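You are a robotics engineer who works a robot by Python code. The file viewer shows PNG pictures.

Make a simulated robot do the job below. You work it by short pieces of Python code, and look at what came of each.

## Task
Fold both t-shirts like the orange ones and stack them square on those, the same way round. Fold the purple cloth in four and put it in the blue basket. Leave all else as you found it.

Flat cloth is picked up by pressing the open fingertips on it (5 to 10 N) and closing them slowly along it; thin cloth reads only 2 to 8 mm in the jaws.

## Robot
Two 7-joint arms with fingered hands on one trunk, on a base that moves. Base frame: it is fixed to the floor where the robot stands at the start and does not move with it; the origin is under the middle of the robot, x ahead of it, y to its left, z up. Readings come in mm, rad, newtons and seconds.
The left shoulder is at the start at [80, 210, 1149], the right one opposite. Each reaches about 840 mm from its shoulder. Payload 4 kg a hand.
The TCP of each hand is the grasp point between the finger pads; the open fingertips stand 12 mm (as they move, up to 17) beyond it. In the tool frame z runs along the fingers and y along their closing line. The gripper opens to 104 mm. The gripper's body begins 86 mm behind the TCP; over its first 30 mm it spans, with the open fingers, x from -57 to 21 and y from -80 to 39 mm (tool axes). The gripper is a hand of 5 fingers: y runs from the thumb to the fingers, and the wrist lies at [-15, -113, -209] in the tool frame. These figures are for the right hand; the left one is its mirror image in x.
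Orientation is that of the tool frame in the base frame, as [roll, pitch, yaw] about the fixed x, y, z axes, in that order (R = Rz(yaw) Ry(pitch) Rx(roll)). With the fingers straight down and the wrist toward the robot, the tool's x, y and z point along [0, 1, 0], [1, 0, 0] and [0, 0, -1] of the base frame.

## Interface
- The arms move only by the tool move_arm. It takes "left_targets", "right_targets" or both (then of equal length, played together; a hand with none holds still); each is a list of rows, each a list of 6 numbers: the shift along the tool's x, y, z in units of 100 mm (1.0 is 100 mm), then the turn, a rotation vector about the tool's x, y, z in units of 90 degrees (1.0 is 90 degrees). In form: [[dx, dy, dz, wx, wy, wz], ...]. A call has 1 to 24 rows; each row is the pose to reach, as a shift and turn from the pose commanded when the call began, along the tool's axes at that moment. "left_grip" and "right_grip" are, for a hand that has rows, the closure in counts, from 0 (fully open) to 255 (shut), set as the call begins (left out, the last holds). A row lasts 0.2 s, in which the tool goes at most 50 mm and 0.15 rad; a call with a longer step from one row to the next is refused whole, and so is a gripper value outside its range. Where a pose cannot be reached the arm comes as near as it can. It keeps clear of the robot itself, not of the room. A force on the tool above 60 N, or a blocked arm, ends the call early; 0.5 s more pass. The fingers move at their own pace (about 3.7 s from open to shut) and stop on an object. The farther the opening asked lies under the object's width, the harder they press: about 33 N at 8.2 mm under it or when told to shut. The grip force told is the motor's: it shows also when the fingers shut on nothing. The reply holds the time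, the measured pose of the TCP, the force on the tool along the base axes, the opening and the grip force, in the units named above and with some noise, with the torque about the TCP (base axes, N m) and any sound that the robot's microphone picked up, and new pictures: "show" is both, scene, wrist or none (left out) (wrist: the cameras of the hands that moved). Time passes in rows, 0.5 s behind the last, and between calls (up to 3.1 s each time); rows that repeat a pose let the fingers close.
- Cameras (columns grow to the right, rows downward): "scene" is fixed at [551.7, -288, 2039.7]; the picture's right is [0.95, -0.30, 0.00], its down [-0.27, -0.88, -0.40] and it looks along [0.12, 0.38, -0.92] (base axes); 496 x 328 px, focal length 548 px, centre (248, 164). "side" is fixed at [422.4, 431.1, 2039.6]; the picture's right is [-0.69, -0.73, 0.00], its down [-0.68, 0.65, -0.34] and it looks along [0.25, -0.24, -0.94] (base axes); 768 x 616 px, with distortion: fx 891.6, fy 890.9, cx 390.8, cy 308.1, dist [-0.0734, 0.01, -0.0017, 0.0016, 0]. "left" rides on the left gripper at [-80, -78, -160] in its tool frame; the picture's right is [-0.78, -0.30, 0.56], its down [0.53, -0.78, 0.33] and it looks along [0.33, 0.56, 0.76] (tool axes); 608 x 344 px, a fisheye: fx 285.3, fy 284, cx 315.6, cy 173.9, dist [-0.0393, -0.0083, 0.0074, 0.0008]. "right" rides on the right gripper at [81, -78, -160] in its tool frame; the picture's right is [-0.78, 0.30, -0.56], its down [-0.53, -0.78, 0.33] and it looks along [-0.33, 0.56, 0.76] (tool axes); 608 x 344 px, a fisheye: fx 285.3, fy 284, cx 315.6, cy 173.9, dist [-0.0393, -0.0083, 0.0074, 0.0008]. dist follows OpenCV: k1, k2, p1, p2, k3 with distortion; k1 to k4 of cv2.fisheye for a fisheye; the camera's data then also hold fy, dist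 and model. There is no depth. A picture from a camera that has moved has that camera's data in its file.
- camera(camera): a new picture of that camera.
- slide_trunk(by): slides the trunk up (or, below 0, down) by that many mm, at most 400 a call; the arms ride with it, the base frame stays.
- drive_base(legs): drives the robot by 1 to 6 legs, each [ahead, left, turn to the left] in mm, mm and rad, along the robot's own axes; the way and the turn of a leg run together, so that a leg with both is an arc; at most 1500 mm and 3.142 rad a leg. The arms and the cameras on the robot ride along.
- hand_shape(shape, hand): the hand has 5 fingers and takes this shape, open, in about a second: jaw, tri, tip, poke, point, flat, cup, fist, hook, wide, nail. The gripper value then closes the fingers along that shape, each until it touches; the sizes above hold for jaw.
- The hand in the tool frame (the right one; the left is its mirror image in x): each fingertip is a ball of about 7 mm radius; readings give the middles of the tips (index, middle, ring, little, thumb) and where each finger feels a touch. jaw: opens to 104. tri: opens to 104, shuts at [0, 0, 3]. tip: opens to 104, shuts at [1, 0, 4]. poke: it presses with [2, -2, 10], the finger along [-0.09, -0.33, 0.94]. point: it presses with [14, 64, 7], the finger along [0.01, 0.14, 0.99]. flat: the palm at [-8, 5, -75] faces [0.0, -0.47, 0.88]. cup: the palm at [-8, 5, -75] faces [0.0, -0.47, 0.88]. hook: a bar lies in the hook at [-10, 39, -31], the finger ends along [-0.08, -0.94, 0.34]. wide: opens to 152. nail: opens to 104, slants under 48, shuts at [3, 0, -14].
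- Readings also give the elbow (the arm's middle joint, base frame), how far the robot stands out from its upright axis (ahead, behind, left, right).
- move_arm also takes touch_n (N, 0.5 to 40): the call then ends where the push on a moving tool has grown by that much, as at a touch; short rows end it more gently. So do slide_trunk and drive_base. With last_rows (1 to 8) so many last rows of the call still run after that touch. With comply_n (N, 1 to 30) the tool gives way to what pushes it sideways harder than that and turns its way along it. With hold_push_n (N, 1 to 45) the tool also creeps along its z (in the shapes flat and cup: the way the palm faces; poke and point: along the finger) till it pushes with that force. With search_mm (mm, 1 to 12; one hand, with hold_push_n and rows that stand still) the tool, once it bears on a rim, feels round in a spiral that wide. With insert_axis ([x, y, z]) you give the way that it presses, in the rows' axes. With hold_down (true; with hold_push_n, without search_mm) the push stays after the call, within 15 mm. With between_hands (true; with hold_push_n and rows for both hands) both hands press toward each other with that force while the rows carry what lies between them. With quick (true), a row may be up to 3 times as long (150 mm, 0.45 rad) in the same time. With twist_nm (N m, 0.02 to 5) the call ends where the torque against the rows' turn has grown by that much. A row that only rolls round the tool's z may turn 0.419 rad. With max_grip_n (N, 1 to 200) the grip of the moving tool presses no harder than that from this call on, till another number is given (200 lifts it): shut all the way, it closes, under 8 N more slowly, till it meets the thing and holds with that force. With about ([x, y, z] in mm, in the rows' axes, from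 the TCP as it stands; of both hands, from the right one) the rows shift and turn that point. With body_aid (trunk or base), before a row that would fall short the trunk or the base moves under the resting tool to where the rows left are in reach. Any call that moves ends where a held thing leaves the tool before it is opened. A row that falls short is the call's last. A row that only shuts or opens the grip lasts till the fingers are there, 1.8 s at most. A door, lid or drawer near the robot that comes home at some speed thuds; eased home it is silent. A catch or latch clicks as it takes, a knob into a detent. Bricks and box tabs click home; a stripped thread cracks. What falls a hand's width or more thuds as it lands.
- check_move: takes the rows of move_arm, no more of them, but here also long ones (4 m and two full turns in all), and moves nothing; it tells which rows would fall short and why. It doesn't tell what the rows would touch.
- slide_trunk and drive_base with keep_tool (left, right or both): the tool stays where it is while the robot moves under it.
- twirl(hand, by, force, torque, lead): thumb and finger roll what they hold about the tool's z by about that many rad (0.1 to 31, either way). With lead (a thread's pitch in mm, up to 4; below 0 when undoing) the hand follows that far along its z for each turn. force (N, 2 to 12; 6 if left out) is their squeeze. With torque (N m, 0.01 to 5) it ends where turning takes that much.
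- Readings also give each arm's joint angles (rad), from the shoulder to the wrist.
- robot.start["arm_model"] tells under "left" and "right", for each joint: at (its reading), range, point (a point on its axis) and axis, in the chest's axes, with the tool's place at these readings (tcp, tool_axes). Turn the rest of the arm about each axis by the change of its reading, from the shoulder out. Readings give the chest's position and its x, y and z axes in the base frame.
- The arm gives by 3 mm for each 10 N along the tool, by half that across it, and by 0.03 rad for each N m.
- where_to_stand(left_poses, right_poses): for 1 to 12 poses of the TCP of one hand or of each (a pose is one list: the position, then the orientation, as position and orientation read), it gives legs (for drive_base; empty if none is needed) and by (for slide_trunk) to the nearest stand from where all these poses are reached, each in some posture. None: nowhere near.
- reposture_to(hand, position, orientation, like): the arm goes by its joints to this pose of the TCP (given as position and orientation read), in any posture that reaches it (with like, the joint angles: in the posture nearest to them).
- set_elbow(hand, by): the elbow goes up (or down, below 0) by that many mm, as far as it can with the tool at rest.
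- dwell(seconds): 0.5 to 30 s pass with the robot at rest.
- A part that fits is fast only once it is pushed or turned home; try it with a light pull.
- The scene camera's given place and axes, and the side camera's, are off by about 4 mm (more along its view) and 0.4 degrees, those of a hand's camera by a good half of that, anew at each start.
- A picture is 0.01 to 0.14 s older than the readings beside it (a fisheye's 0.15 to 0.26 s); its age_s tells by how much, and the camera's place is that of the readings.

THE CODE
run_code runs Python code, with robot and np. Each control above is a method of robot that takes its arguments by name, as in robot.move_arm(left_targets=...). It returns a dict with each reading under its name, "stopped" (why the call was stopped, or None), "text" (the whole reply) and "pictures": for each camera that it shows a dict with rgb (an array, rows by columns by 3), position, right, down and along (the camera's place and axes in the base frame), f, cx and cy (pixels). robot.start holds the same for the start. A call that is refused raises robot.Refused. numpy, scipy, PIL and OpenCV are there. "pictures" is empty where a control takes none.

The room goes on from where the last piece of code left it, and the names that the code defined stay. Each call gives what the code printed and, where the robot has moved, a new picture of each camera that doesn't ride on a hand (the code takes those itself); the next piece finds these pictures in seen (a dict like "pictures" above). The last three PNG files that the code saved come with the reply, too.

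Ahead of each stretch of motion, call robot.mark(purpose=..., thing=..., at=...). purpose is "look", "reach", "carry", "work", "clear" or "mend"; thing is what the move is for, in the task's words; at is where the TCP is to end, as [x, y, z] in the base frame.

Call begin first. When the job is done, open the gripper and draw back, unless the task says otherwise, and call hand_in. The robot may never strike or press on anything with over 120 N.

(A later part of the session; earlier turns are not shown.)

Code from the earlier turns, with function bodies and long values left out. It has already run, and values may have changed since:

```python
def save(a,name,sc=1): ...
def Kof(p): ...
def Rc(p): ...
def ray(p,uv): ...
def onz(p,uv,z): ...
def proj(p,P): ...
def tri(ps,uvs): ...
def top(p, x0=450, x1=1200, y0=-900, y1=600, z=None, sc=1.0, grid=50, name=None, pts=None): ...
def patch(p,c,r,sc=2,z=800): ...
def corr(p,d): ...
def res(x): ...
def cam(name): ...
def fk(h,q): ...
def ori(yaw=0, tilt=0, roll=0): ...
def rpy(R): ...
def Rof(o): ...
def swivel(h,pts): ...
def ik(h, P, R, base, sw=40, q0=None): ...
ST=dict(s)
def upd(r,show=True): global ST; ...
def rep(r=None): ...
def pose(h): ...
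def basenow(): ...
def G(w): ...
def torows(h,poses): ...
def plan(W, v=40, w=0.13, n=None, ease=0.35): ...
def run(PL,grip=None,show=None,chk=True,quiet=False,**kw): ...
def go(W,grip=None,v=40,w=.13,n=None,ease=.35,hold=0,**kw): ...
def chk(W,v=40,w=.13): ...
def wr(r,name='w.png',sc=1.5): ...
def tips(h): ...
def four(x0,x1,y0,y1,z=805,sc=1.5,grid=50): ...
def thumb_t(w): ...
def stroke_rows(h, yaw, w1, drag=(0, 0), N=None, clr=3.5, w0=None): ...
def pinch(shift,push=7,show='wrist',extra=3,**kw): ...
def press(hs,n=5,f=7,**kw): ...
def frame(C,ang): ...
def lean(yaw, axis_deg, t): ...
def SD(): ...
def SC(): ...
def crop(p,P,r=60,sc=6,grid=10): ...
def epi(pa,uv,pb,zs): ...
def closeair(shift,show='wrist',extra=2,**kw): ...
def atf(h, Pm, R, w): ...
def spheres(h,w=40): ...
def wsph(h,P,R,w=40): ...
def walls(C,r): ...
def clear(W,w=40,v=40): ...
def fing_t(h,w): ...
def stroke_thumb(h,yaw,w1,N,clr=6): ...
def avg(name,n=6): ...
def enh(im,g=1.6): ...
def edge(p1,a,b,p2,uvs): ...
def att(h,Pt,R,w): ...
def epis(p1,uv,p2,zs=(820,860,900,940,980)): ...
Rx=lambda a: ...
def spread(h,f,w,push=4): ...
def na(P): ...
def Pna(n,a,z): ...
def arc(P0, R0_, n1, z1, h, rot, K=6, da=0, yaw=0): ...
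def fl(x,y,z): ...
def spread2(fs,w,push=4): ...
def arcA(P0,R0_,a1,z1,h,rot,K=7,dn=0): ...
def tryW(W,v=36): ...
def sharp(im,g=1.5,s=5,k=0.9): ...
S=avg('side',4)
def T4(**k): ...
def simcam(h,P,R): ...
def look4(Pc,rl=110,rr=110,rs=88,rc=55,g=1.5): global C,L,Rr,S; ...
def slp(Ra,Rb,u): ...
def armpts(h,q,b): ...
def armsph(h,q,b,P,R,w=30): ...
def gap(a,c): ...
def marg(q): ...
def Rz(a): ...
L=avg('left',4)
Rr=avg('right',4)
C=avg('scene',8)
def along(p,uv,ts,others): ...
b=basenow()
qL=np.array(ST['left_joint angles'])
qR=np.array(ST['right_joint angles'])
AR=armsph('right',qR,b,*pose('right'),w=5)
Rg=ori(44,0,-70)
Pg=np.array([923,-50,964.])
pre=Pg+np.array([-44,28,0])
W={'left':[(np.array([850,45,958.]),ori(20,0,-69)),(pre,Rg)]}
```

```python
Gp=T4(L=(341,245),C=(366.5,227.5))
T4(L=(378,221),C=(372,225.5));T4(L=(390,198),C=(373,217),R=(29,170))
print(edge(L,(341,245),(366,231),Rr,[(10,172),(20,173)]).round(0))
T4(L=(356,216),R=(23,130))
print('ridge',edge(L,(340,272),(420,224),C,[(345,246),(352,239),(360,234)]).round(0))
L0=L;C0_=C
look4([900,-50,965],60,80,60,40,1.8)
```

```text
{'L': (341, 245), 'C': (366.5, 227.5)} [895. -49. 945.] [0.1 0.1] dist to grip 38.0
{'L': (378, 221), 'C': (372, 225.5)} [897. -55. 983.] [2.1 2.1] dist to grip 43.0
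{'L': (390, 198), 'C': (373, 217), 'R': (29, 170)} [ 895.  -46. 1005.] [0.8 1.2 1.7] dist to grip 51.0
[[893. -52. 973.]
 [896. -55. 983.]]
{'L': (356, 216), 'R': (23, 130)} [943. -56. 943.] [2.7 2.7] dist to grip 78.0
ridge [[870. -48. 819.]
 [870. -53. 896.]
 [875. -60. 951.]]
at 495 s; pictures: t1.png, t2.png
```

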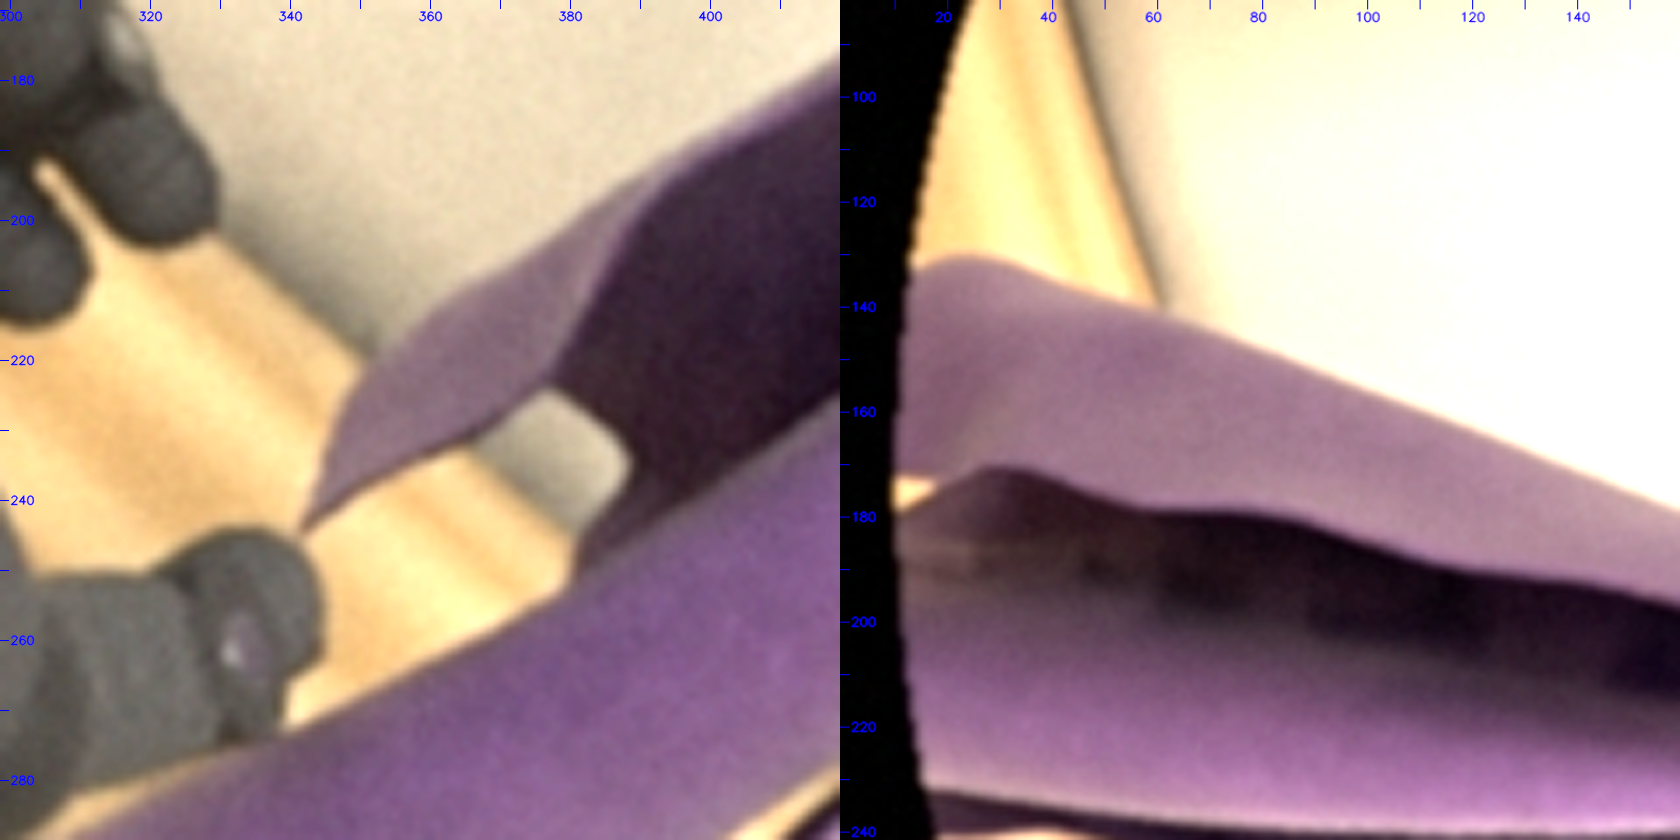

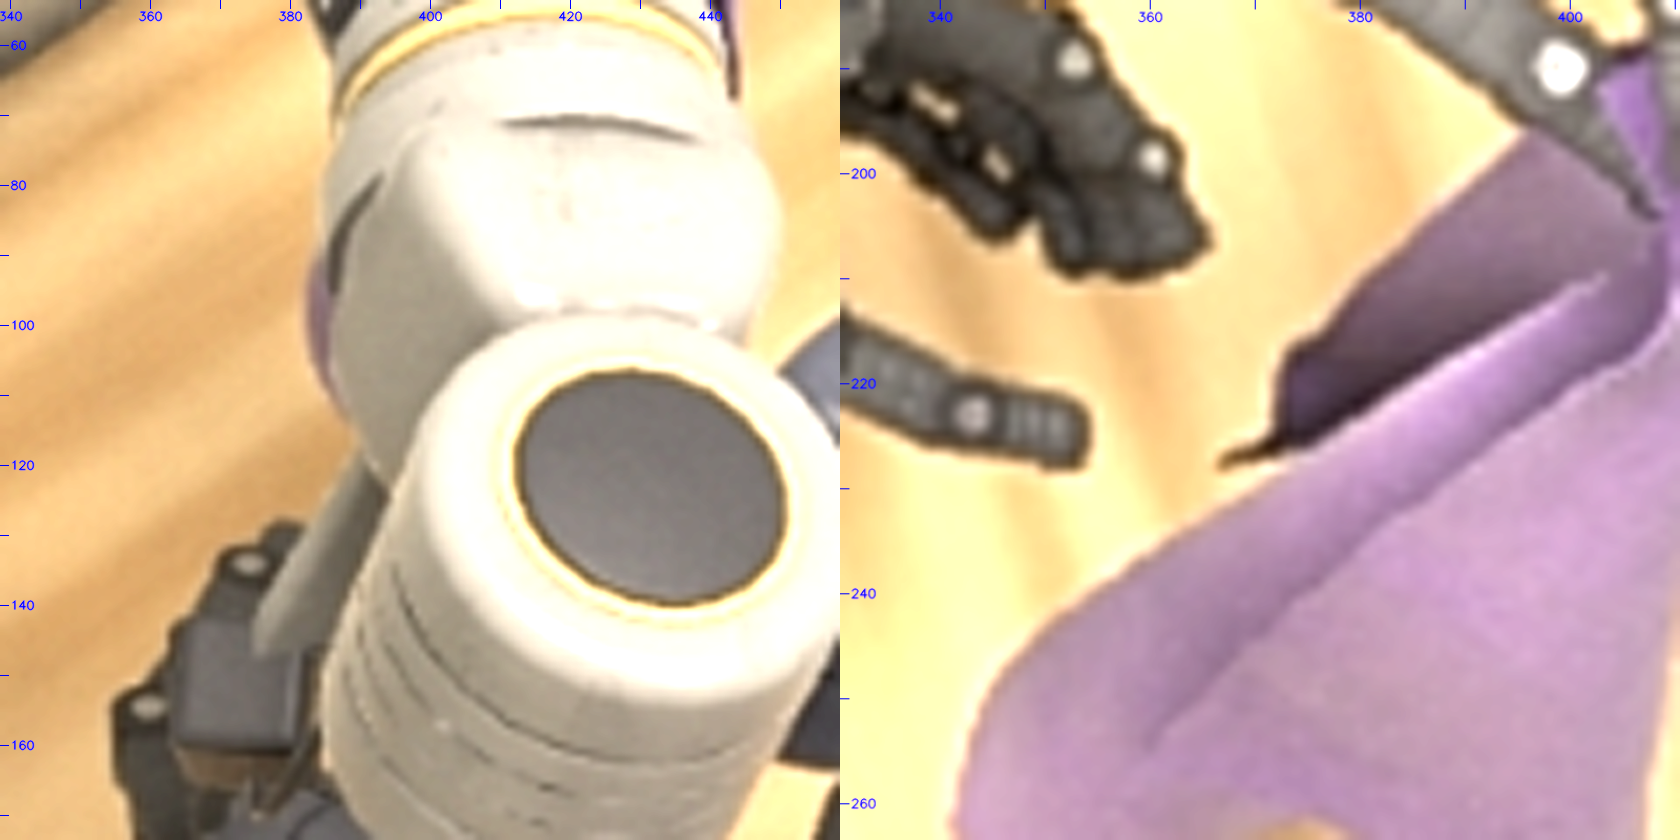

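```python
Rg=ori(45,0,-70)
W={'left':[att('left',[880,-53,964],Rg,30),att('left',[893,-61.5,964],Rg,30),att('left',[906,-63,964],Rg,30)]}
chk(W);clear(W,30,12)
robot.mark(purpose='reach',thing='purple cloth, true corner',at=W['left'][-1][0].round().tolist())
r=go(W,v=9,ease=.5)
look4([905,-50,965],50,80,60,35,1.8)
print(tips('left').round(0))
```

```text
2 every row is in reach
left fingertips at the last pose, as now bent (base frame): [[941.0, -34.0, 969.0], [937.0, -30.0, 953.0], [931.0, -23.0, 939.0], [921.0, -10.0, 929.0], [907.0, -64.0, 964.0]]
hand-hand [74, 76, 78, 77, 76] walls b/l/r [175. 393. 567.]
t 496.8 stopped None base [281.4, 39.9, 0.001] chest [285.4, 38.2, 1178.3]
  l [921.8, -45.8, 964.6] F [-2.9, 2.5, 1.7] w 29.5 g 0.0 el [490.0, 204.0, 910.0] q [-0.38, 0.53, -0.33, 1.39, -0.66, -0.85, 2.17]
  r [900.0, -80.5, 1213.9] F [-1.8, 0.3, 0.8] w 0.0 g 16.3 el [661.0, -199.0, 1187.0] q [0.03, 1.61, -1.34, 1.29, -0.06, -1.95, 0.26]
   {"left joints allow a turn about the tool's z of": [0.698, -3.491], 'stops so far': 1}
[[941. -34. 968.]
 [937. -30. 953.]
 [932. -23. 939.]
 [921.  -9. 929.]
 [907. -63. 964.]]
at 500 s; pictures: scene, side, t1.png, t2.png
```

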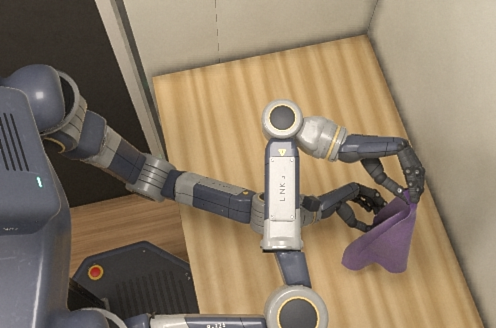

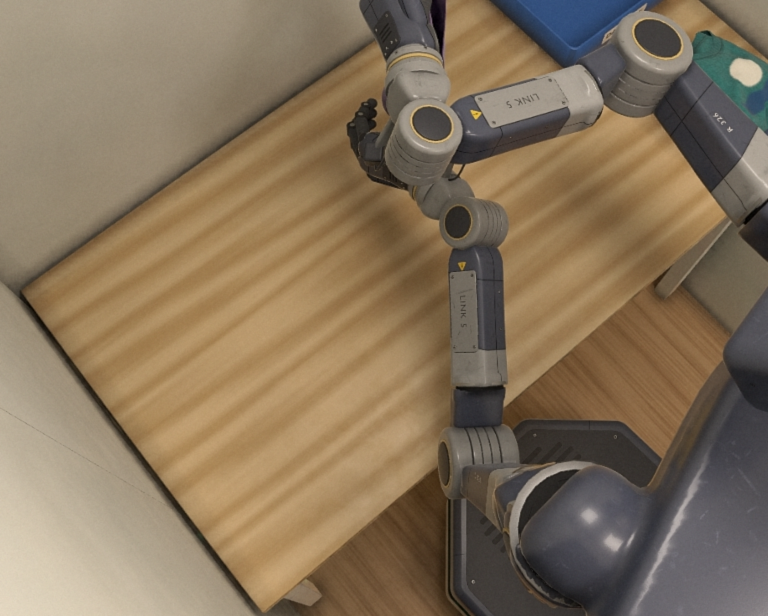

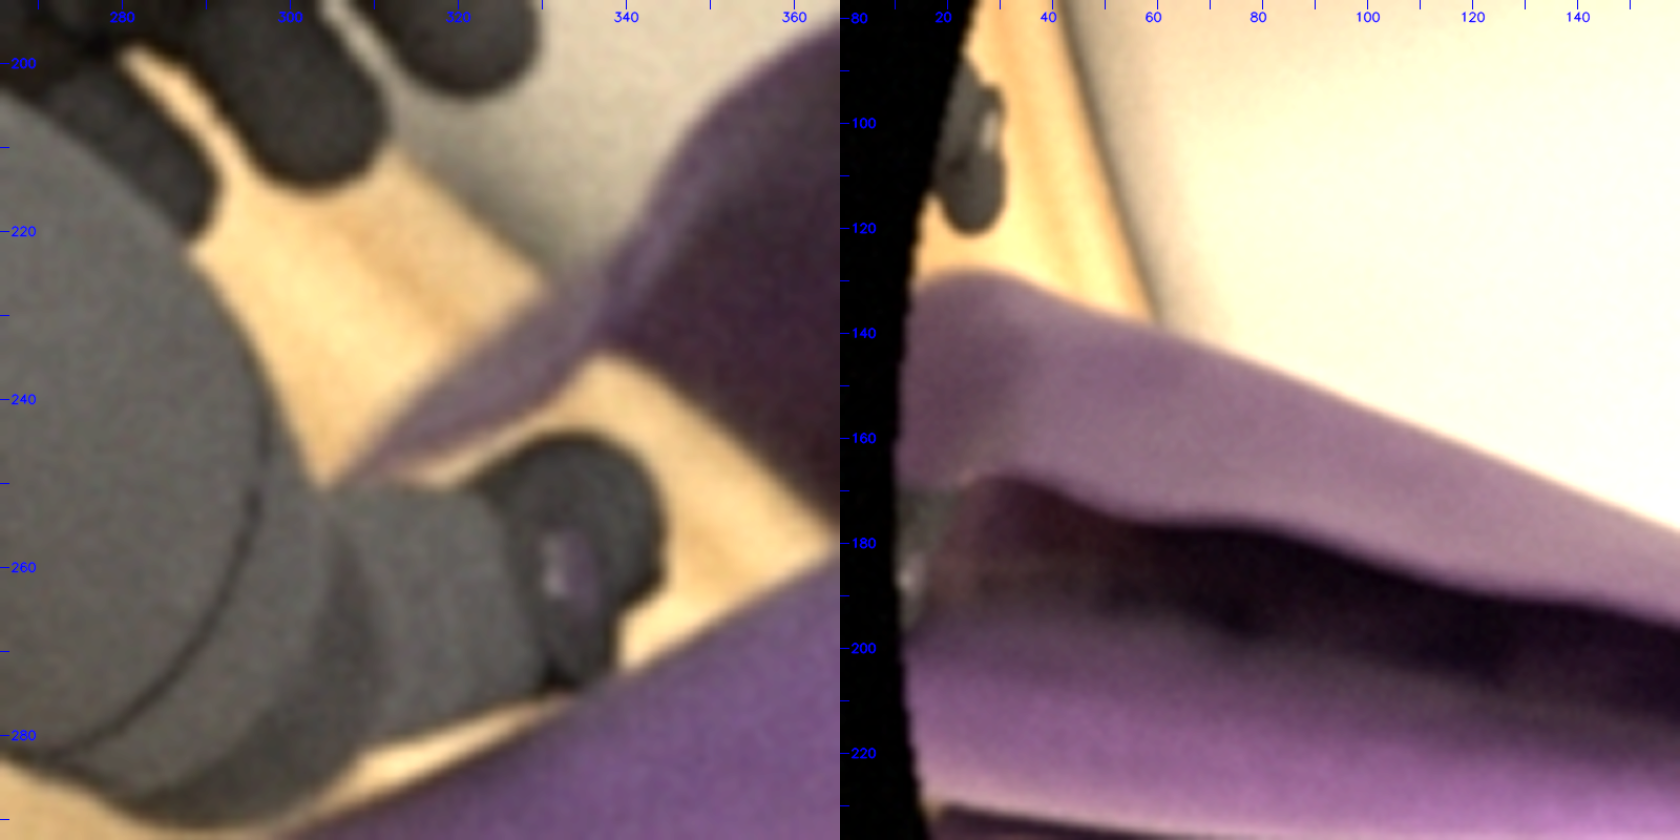

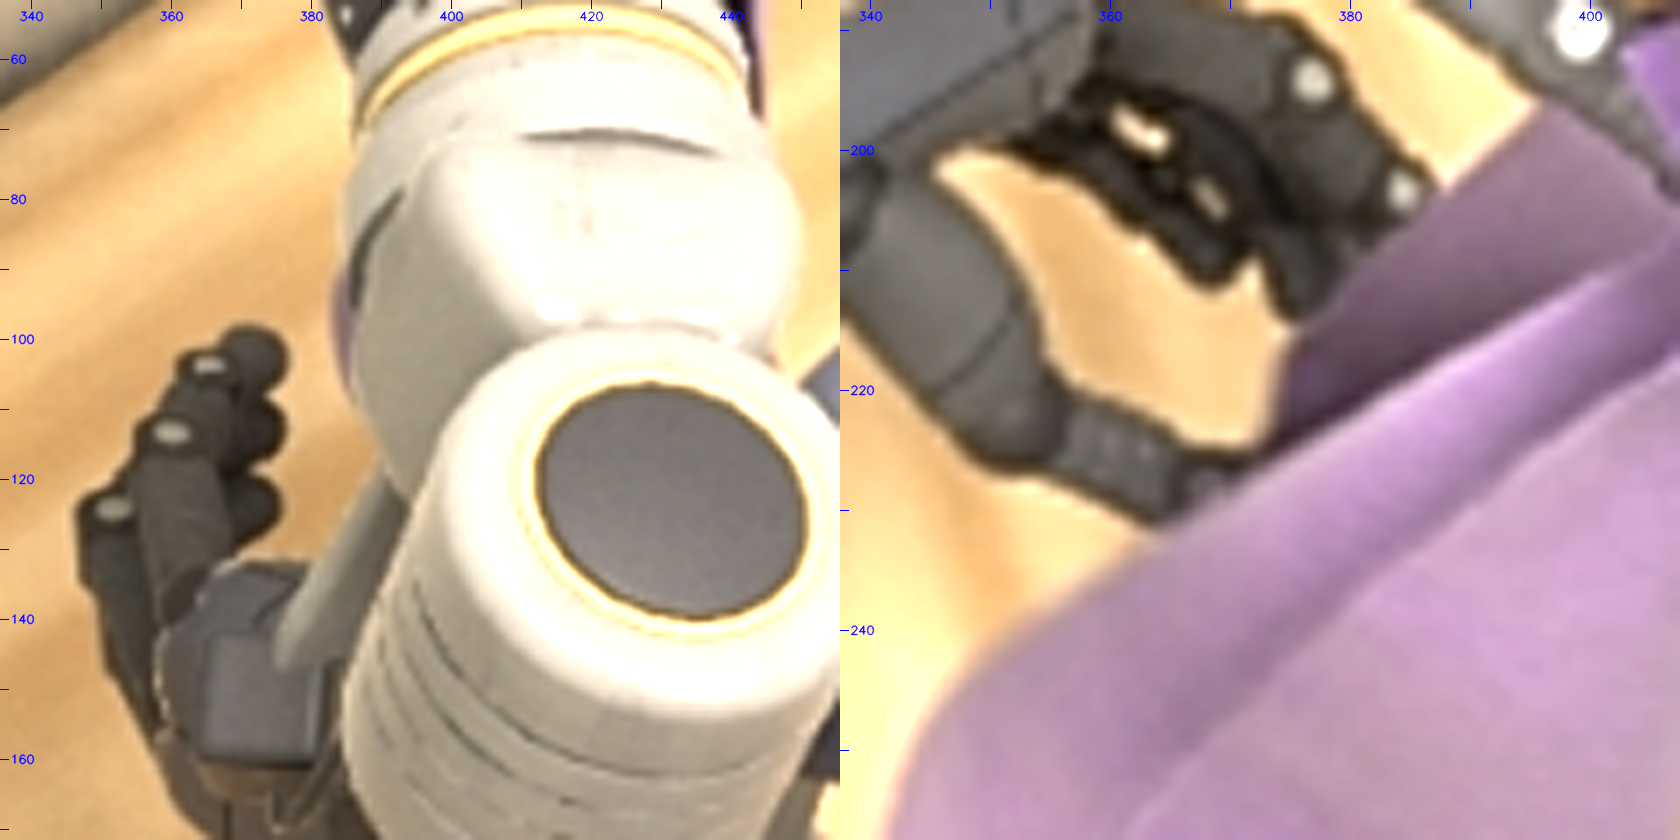

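```python
r=closeair({'left':-0.7},show=None,max_grip_n=16)
print(ST['left_fingertips'],ST['right_fingertips'])
look4([905,-50,965],50,80,60,35,1.8)
print(np.linalg.norm(pose('left')[0]-pose('right')[0]))
```

```text
t 501.6 stopped None base [281.4, 39.9, 0.001] chest [285.2, 38.1, 1178.3]
  l [914.4, -53.0, 964.4] F [-1.7, 1.9, 2.6] w 0.0 g 15.4 el [487.0, 202.0, 909.0] q [-0.4, 0.52, -0.34, 1.4, -0.68, -0.87, 2.19]
  r [899.8, -80.6, 1214.0] F [-1.9, 0.4, 0.7] w 0.0 g 16.6 el [661.0, -199.0, 1187.0] q [0.03, 1.61, -1.34, 1.29, -0.06, -1.95, 0.26]
   {"left joints allow a turn about the tool's z of": [0.873, -3.491], 'stops so far': 1}
[[-3.8, 3.9, 4.2], [11.6, 1.4, 4.8], [26.7, -0.7, -0.1], [42.9, 2.1, -12.0], [0.7, -10.6, 4.3]] [[3.9, 5.9, 5.0], [-11.1, 1.9, 2.9], [-27.5, -0.6, -0.1], [-43.0, 0.9, -11.4], [-0.5, -4.0, 3.1]]
251.5453835791864
at 503 s; pictures: scene, side, t1.png, t2.png
```

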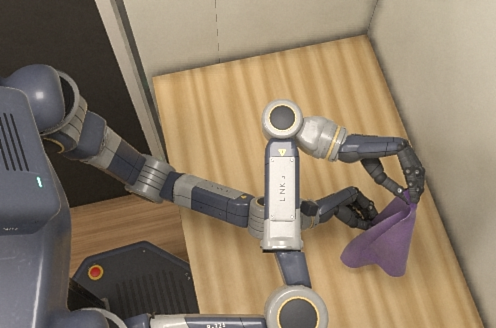

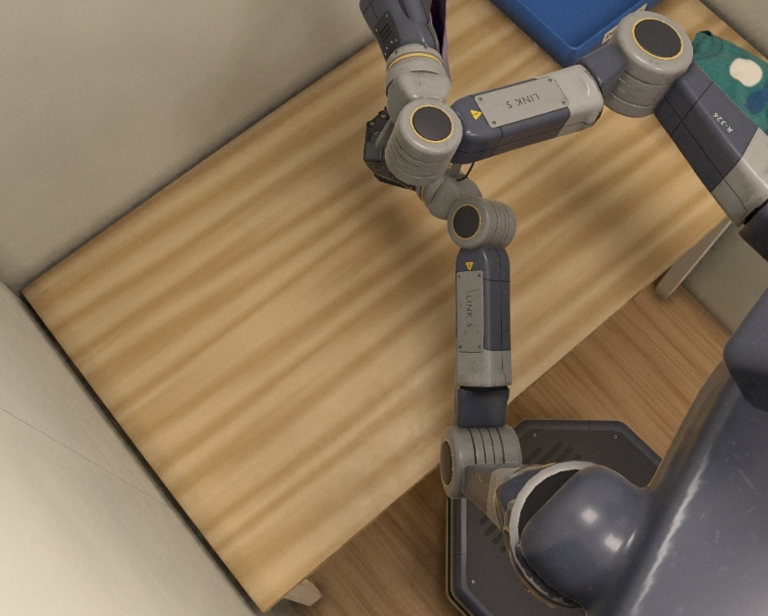

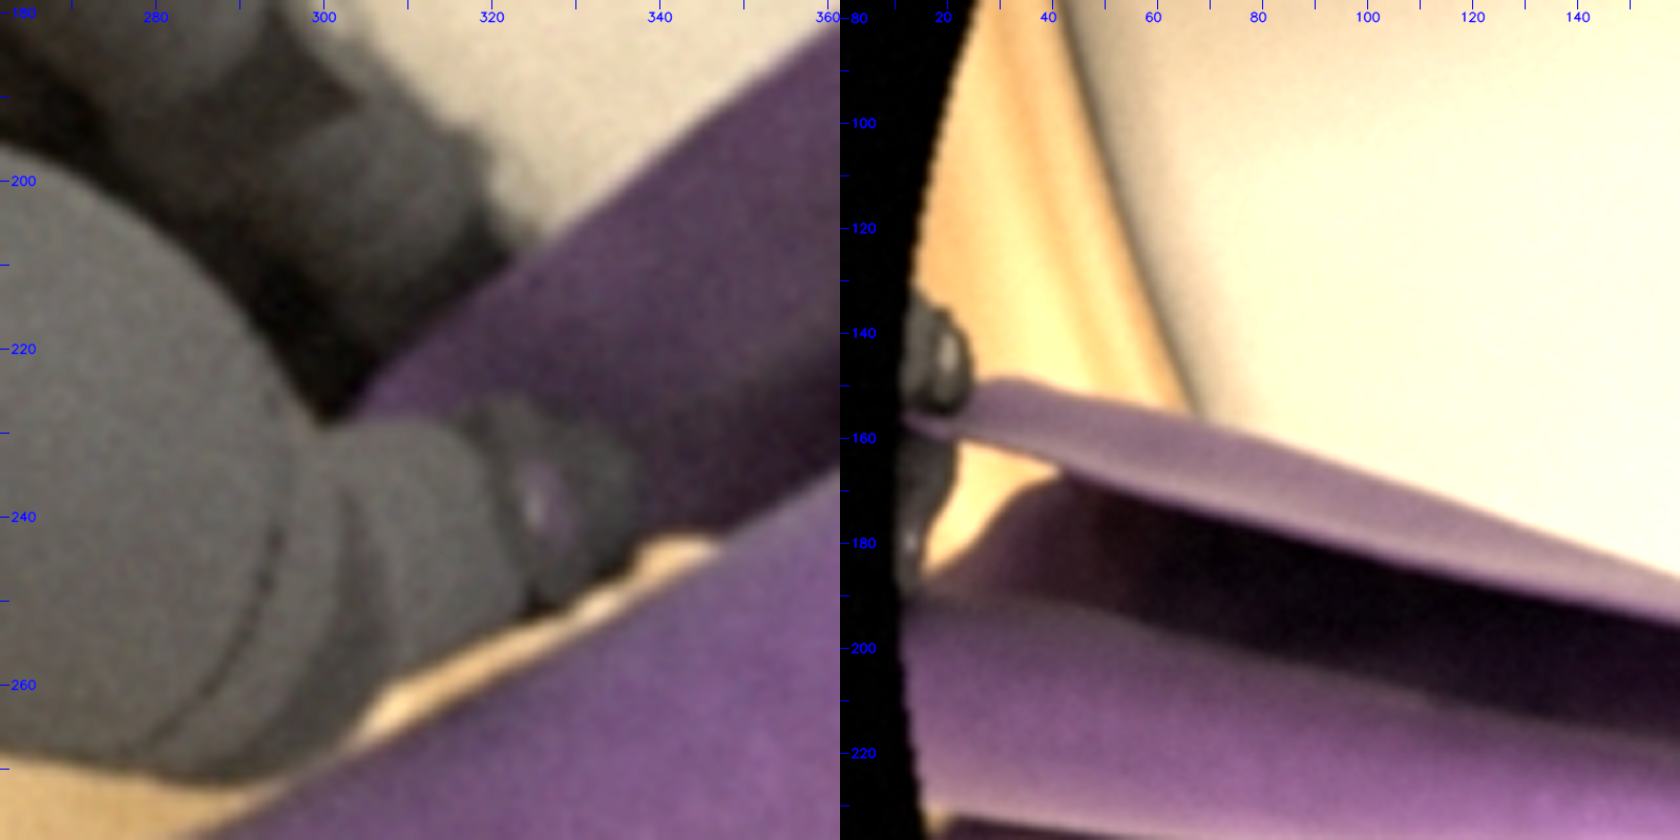

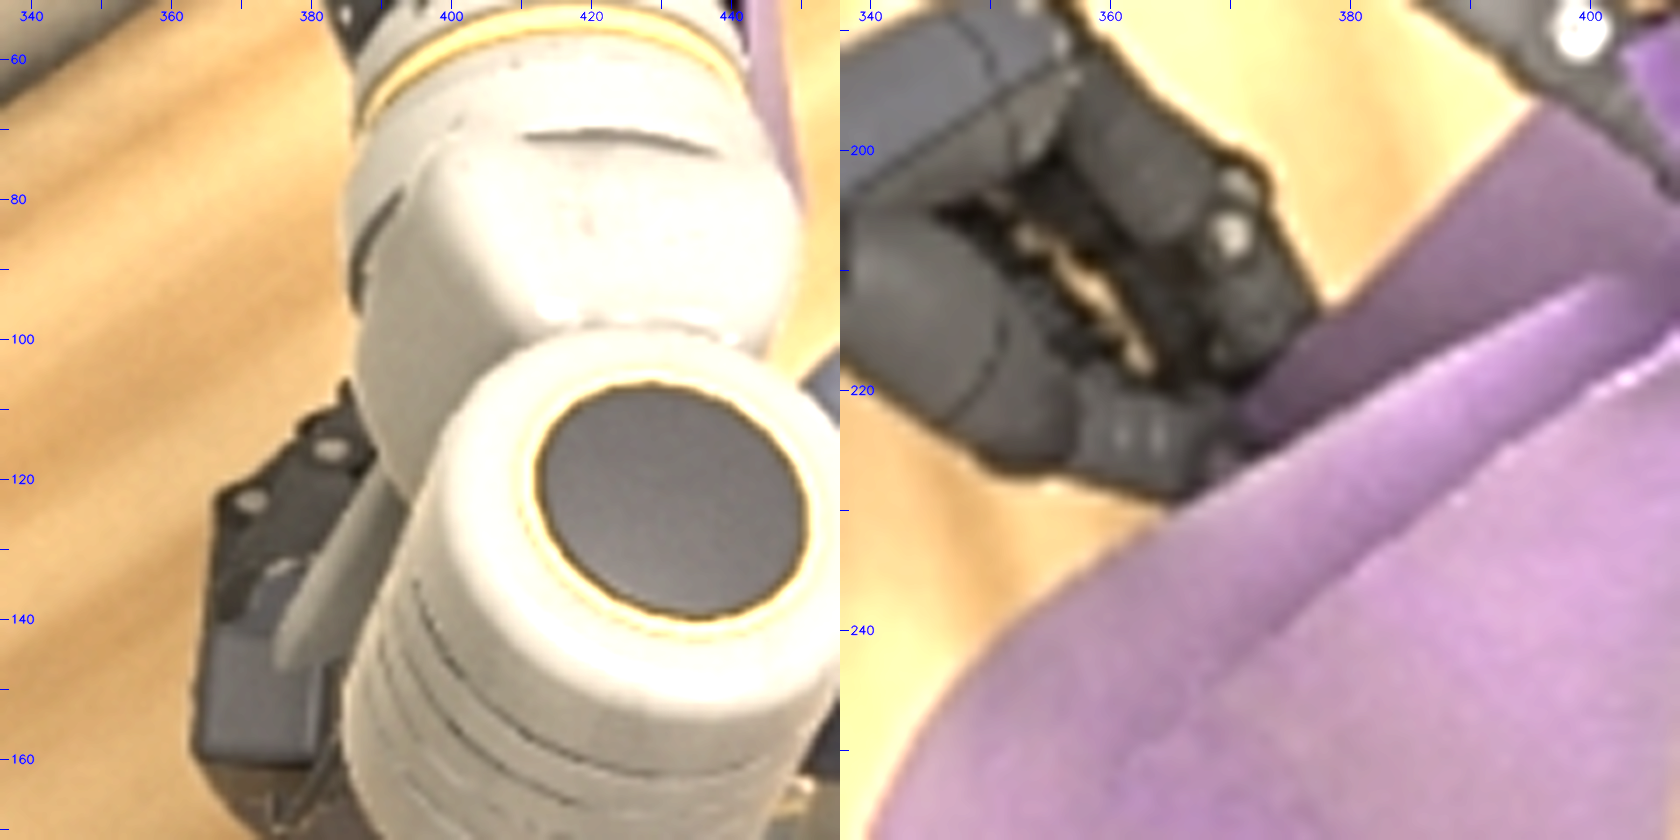

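```python
PL0,RL0=pose('left');PR0,RR0=pose('right')
PR1=np.array([775,-105,1115.]);RR1=ori(5,28,6);RL1=ori(-5,28,-6)
d0=PL0-PR0;a0=np.degrees(np.arctan2(d0[1],-d0[2]));print(a0)
W={'left':[],'right':[]}
for ur,a,rad,ul,pr in ((.22,10,246,.06,(893,-92,1210)),(.5,22,243,.2,(875,-105,1200)),(.75,42,243,.45,(845,-110,1180)),(.93,66,244,.75,(808,-108,1150)),(1,90,245,1,PR1)):
    pr=np.array(pr,float);a=np.radians(a)
    pl=pr+np.array([d0[0]*(1-ul),rad*np.sin(a),-rad*np.cos(a)])
    W['left'].append((pl,slp(RL0,RL1,ul)));W['right'].append((pr,slp(RR0,RR1,ur)))
tryW(W,22);clear(W,10,22)
def armgaps(W,v,swl=25,swr=55):
    PL=plan(W,v);b=basenow();q1=np.array(ST['right_joint angles']);q2=np.array(ST['left_joint angles']);o=[]
    for (pl,rl),(pr,rr) in zip(PL['left'],PL['right']):
        q1,e1,_,_=ik('right',pr,rr,b,swr,q1);q2,e2,_,_=ik('left',pl,rl,b,swl,q2)
        o.append((round(gap(armsph('right',q1,b,pr,rr),armsph('left',q2,b,pl,rl))),round(marg(q1),2),round(marg(q2),2),round(np.linalg.norm(pl-pr))))
    print(o)
armgaps(W,22)
```

```text
6.309956508867872
17 every row is in reach
hand-hand [87, 91, 94, 95, 94, 95, 93, 93, 96, 95, 96, 98, 98, 95, 94, 94, 95] walls b/l/r [190. 293. 432.]
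[(55, 0.15, 0.67, 250), (65, 0.14, 0.71, 248), (76, 0.13, 0.76, 246), (91, 0.13, 0.86, 244), (94, 0.14, 0.97, 244), (95, 0.16, 0.94, 243), (93, 0.19, 0.86, 242), (93, 0.22, 0.77, 243), (96, 0.27, 0.69, 243), (96, 0.3, 0.61, 243), (97, 0.34, 0.55, 244), (98, 0.39, 0.49, 245), (99, 0.43, 0.45, 244), (96, 0.45, 0.42, 243), (94, 0.42, 0.39, 243), (94, 0.38, 0.32, 244), (96, 0.35, 0.24, 245)]
at 503 s; pictures: scene, side
```

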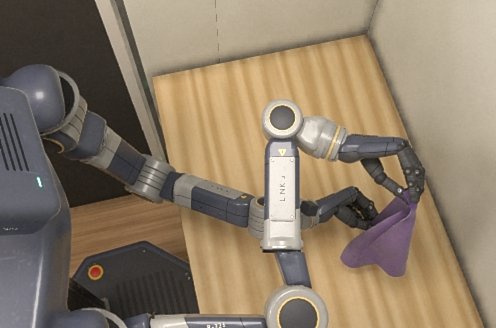

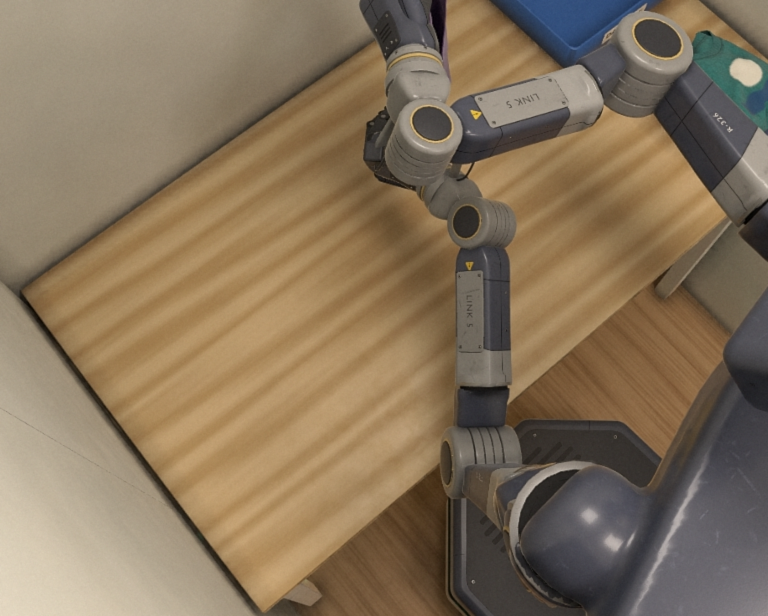

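```python
robot.mark(purpose='work',thing='purple cloth, spread it between the hands',at=[775,140,1115])
r=go(W,v=22,ease=.6)
_=[cam('scene') for i in range(10)]
look4([775,20,990],170,170,140,95,1.4)
print(ST['left_fingertips'],ST['right_fingertips'])
```

```text
t 507.6 stopped None base [281.4, 39.9, 0.001] chest [284.5, 38.1, 1178.1]
  l [774.4, 140.1, 1113.7] F [-1.1, 1.5, 0.3] w 0.0 g 15.6 el [561.0, 283.0, 956.0] q [0.13, 0.8, -0.4, 2.22, 0.15, -1.8, 0.39]
  r [774.7, -104.1, 1114.5] F [-0.6, 0.1, 0.3] w 0.0 g 16.2 el [549.0, -297.0, 979.0] q [0.54, 0.9, -0.64, 2.24, 0.43, -1.72, 0.54]
   {"left joints allow a turn about the tool's z of": [3.491, -2.618], "right joints allow a turn about the tool's z of": [0.524, -3.316], 'stops so far': 1}
[[-1.1, 3.8, 4.7], [10.0, 2.3, 4.6], [26.7, -0.7, -0.1], [42.9, 2.1, -12.0], [-0.1, -10.6, 4.5]] [[3.9, 5.9, 5.0], [-11.1, 2.6, 4.9], [-27.5, -0.6, -0.1], [-43.0, 0.9, -11.4], [-1.1, -4.5, 2.7]]
at 509 s; pictures: scene, side, t1.png, t2.png
```

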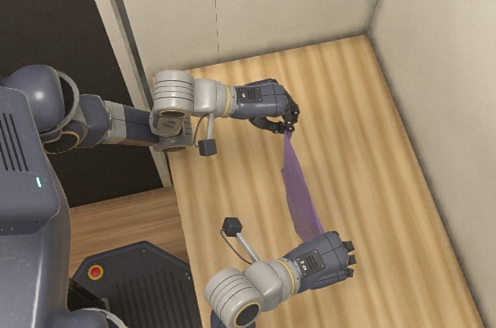

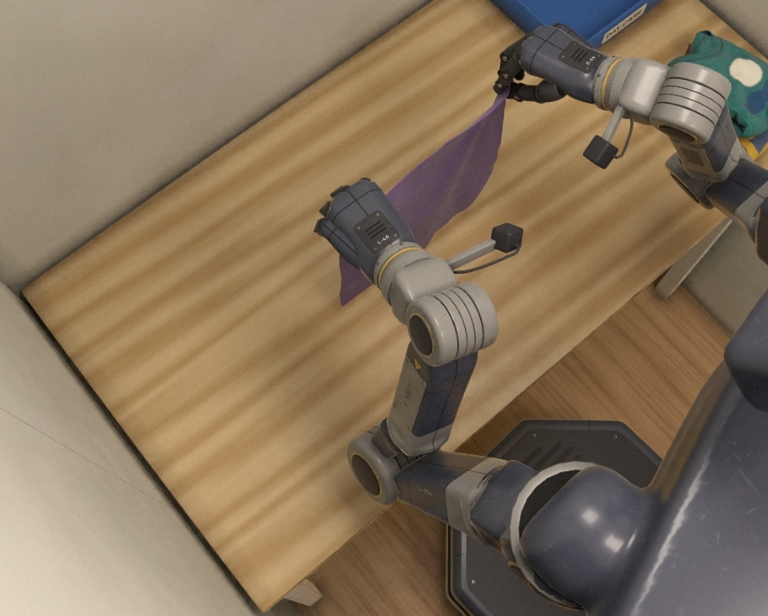

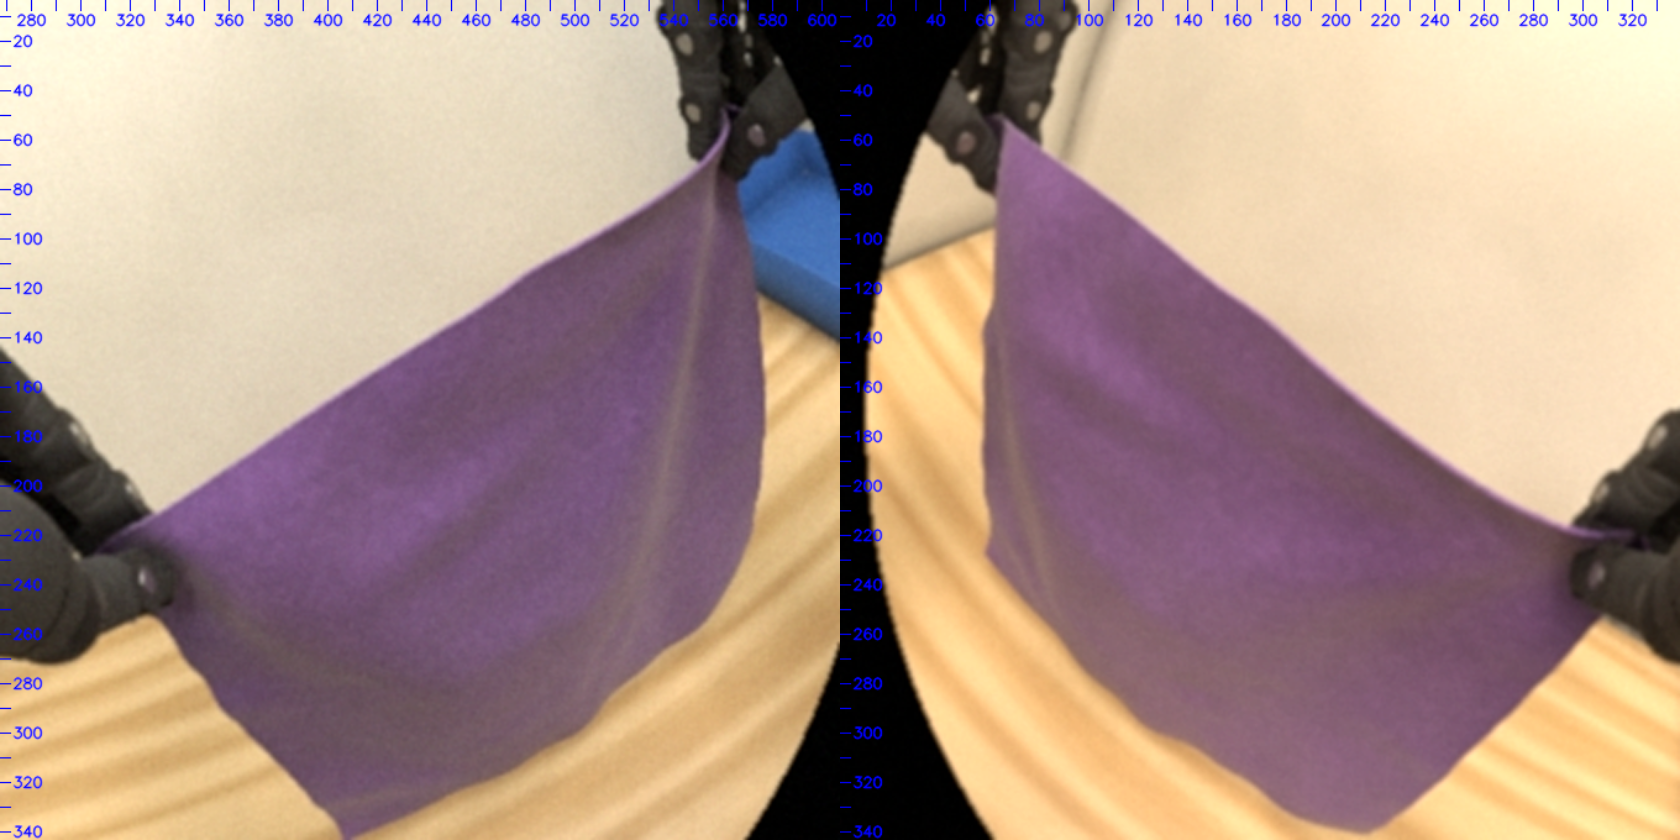

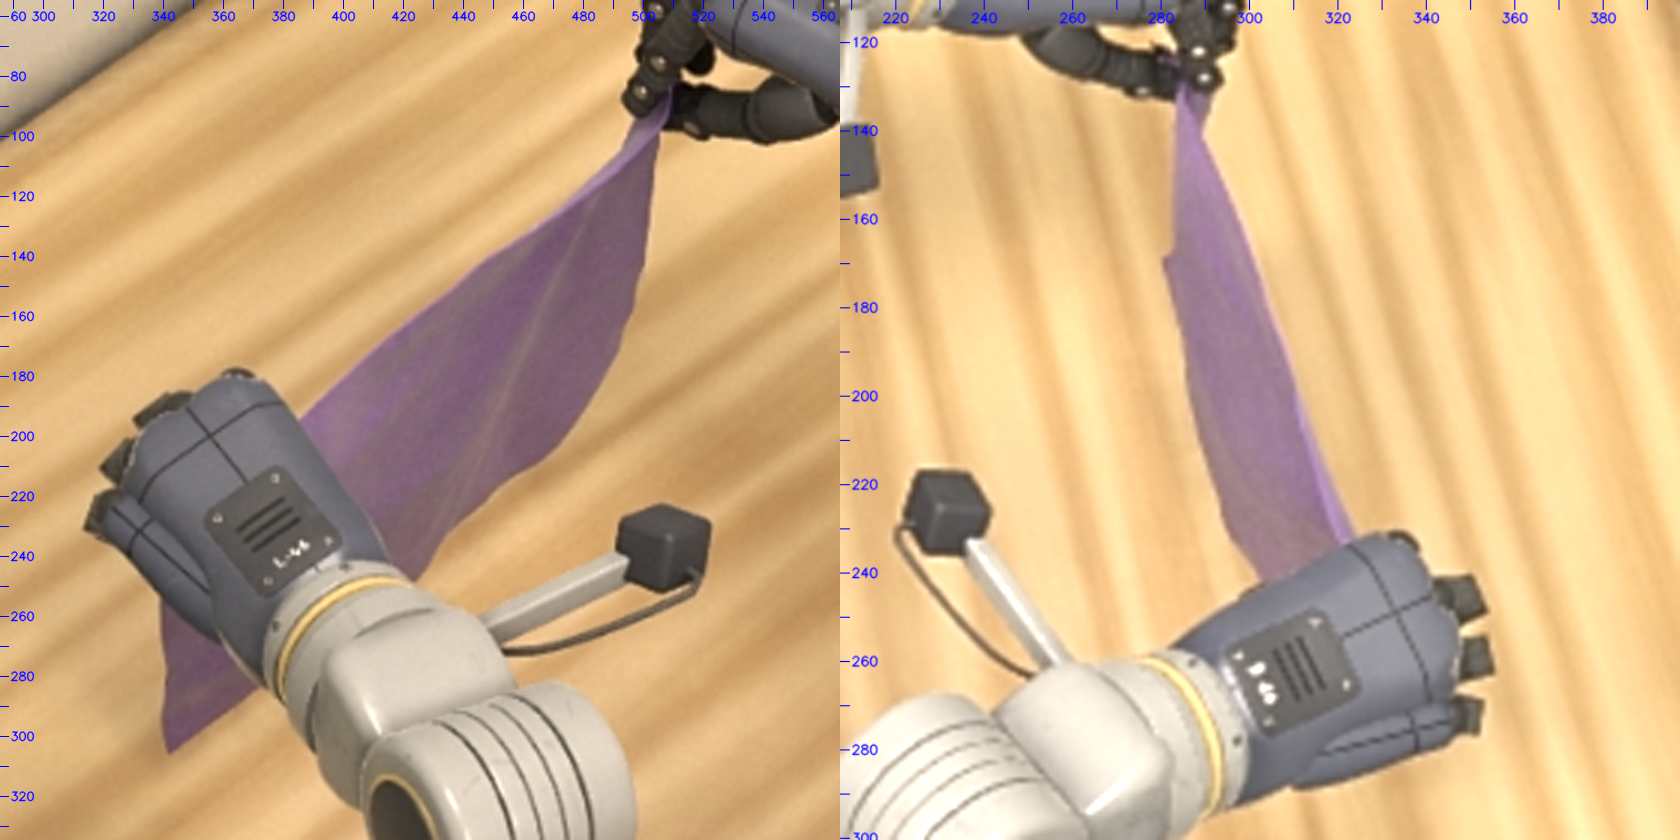

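```python
look4([775,-80,880],70,90,60,50,1.6)
Fp=T4(R=(59,227),S=(342,305),C=(281,168))
def onx(p,uv,x):
    d=ray(p,uv);o=np.array(p['position']);return o+d*((x-o[0])/d[:,:1])
print(onx(L,[(570,220),(565,240),(552,256),(520,280),(500,299),(450,325),(406,343)],785).round(0))
print(onx(S,[(500,150),(492,175),(480,193),(468,207),(450,220),(425,247),(342,305)],785).round(0))
print(onx(Rr,[(260,300),(230,328),(212,340),(188,337),(160,316),(125,297),(90,259),(59,227)],785).round(0))
```

```text
{'R': (59, 227), 'S': (342, 305), 'C': (281, 168)} [788. 171. 834.] [1.2 1.4 2. ] dist to grip 281.0
[[ 785. -125.  866.]
 [ 785. -119.  820.]
 [ 785.  -89.  808.]
 [ 785.  -20.  820.]
 [ 785.   19.  805.]
 [ 785.  103.  828.]
 [ 785.  168.  847.]]
[[ 785. -144.  900.]
 [ 785. -138.  832.]
 [ 785. -116.  802.]
 [ 785.  -91.  788.]
 [ 785.  -50.  800.]
 [ 785.    2.  779.]
 [ 785.  172.  840.]]
[[ 785. -122.  993.]
 [ 785. -122.  903.]
 [ 785. -118.  837.]
 [ 785.  -88.  799.]
 [ 785.  -37.  817.]
 [ 785.   25.  798.]
 [ 785.   95.  833.]
 [ 785.  166.  841.]]
at 509 s; pictures: t1.png, t2.png
```

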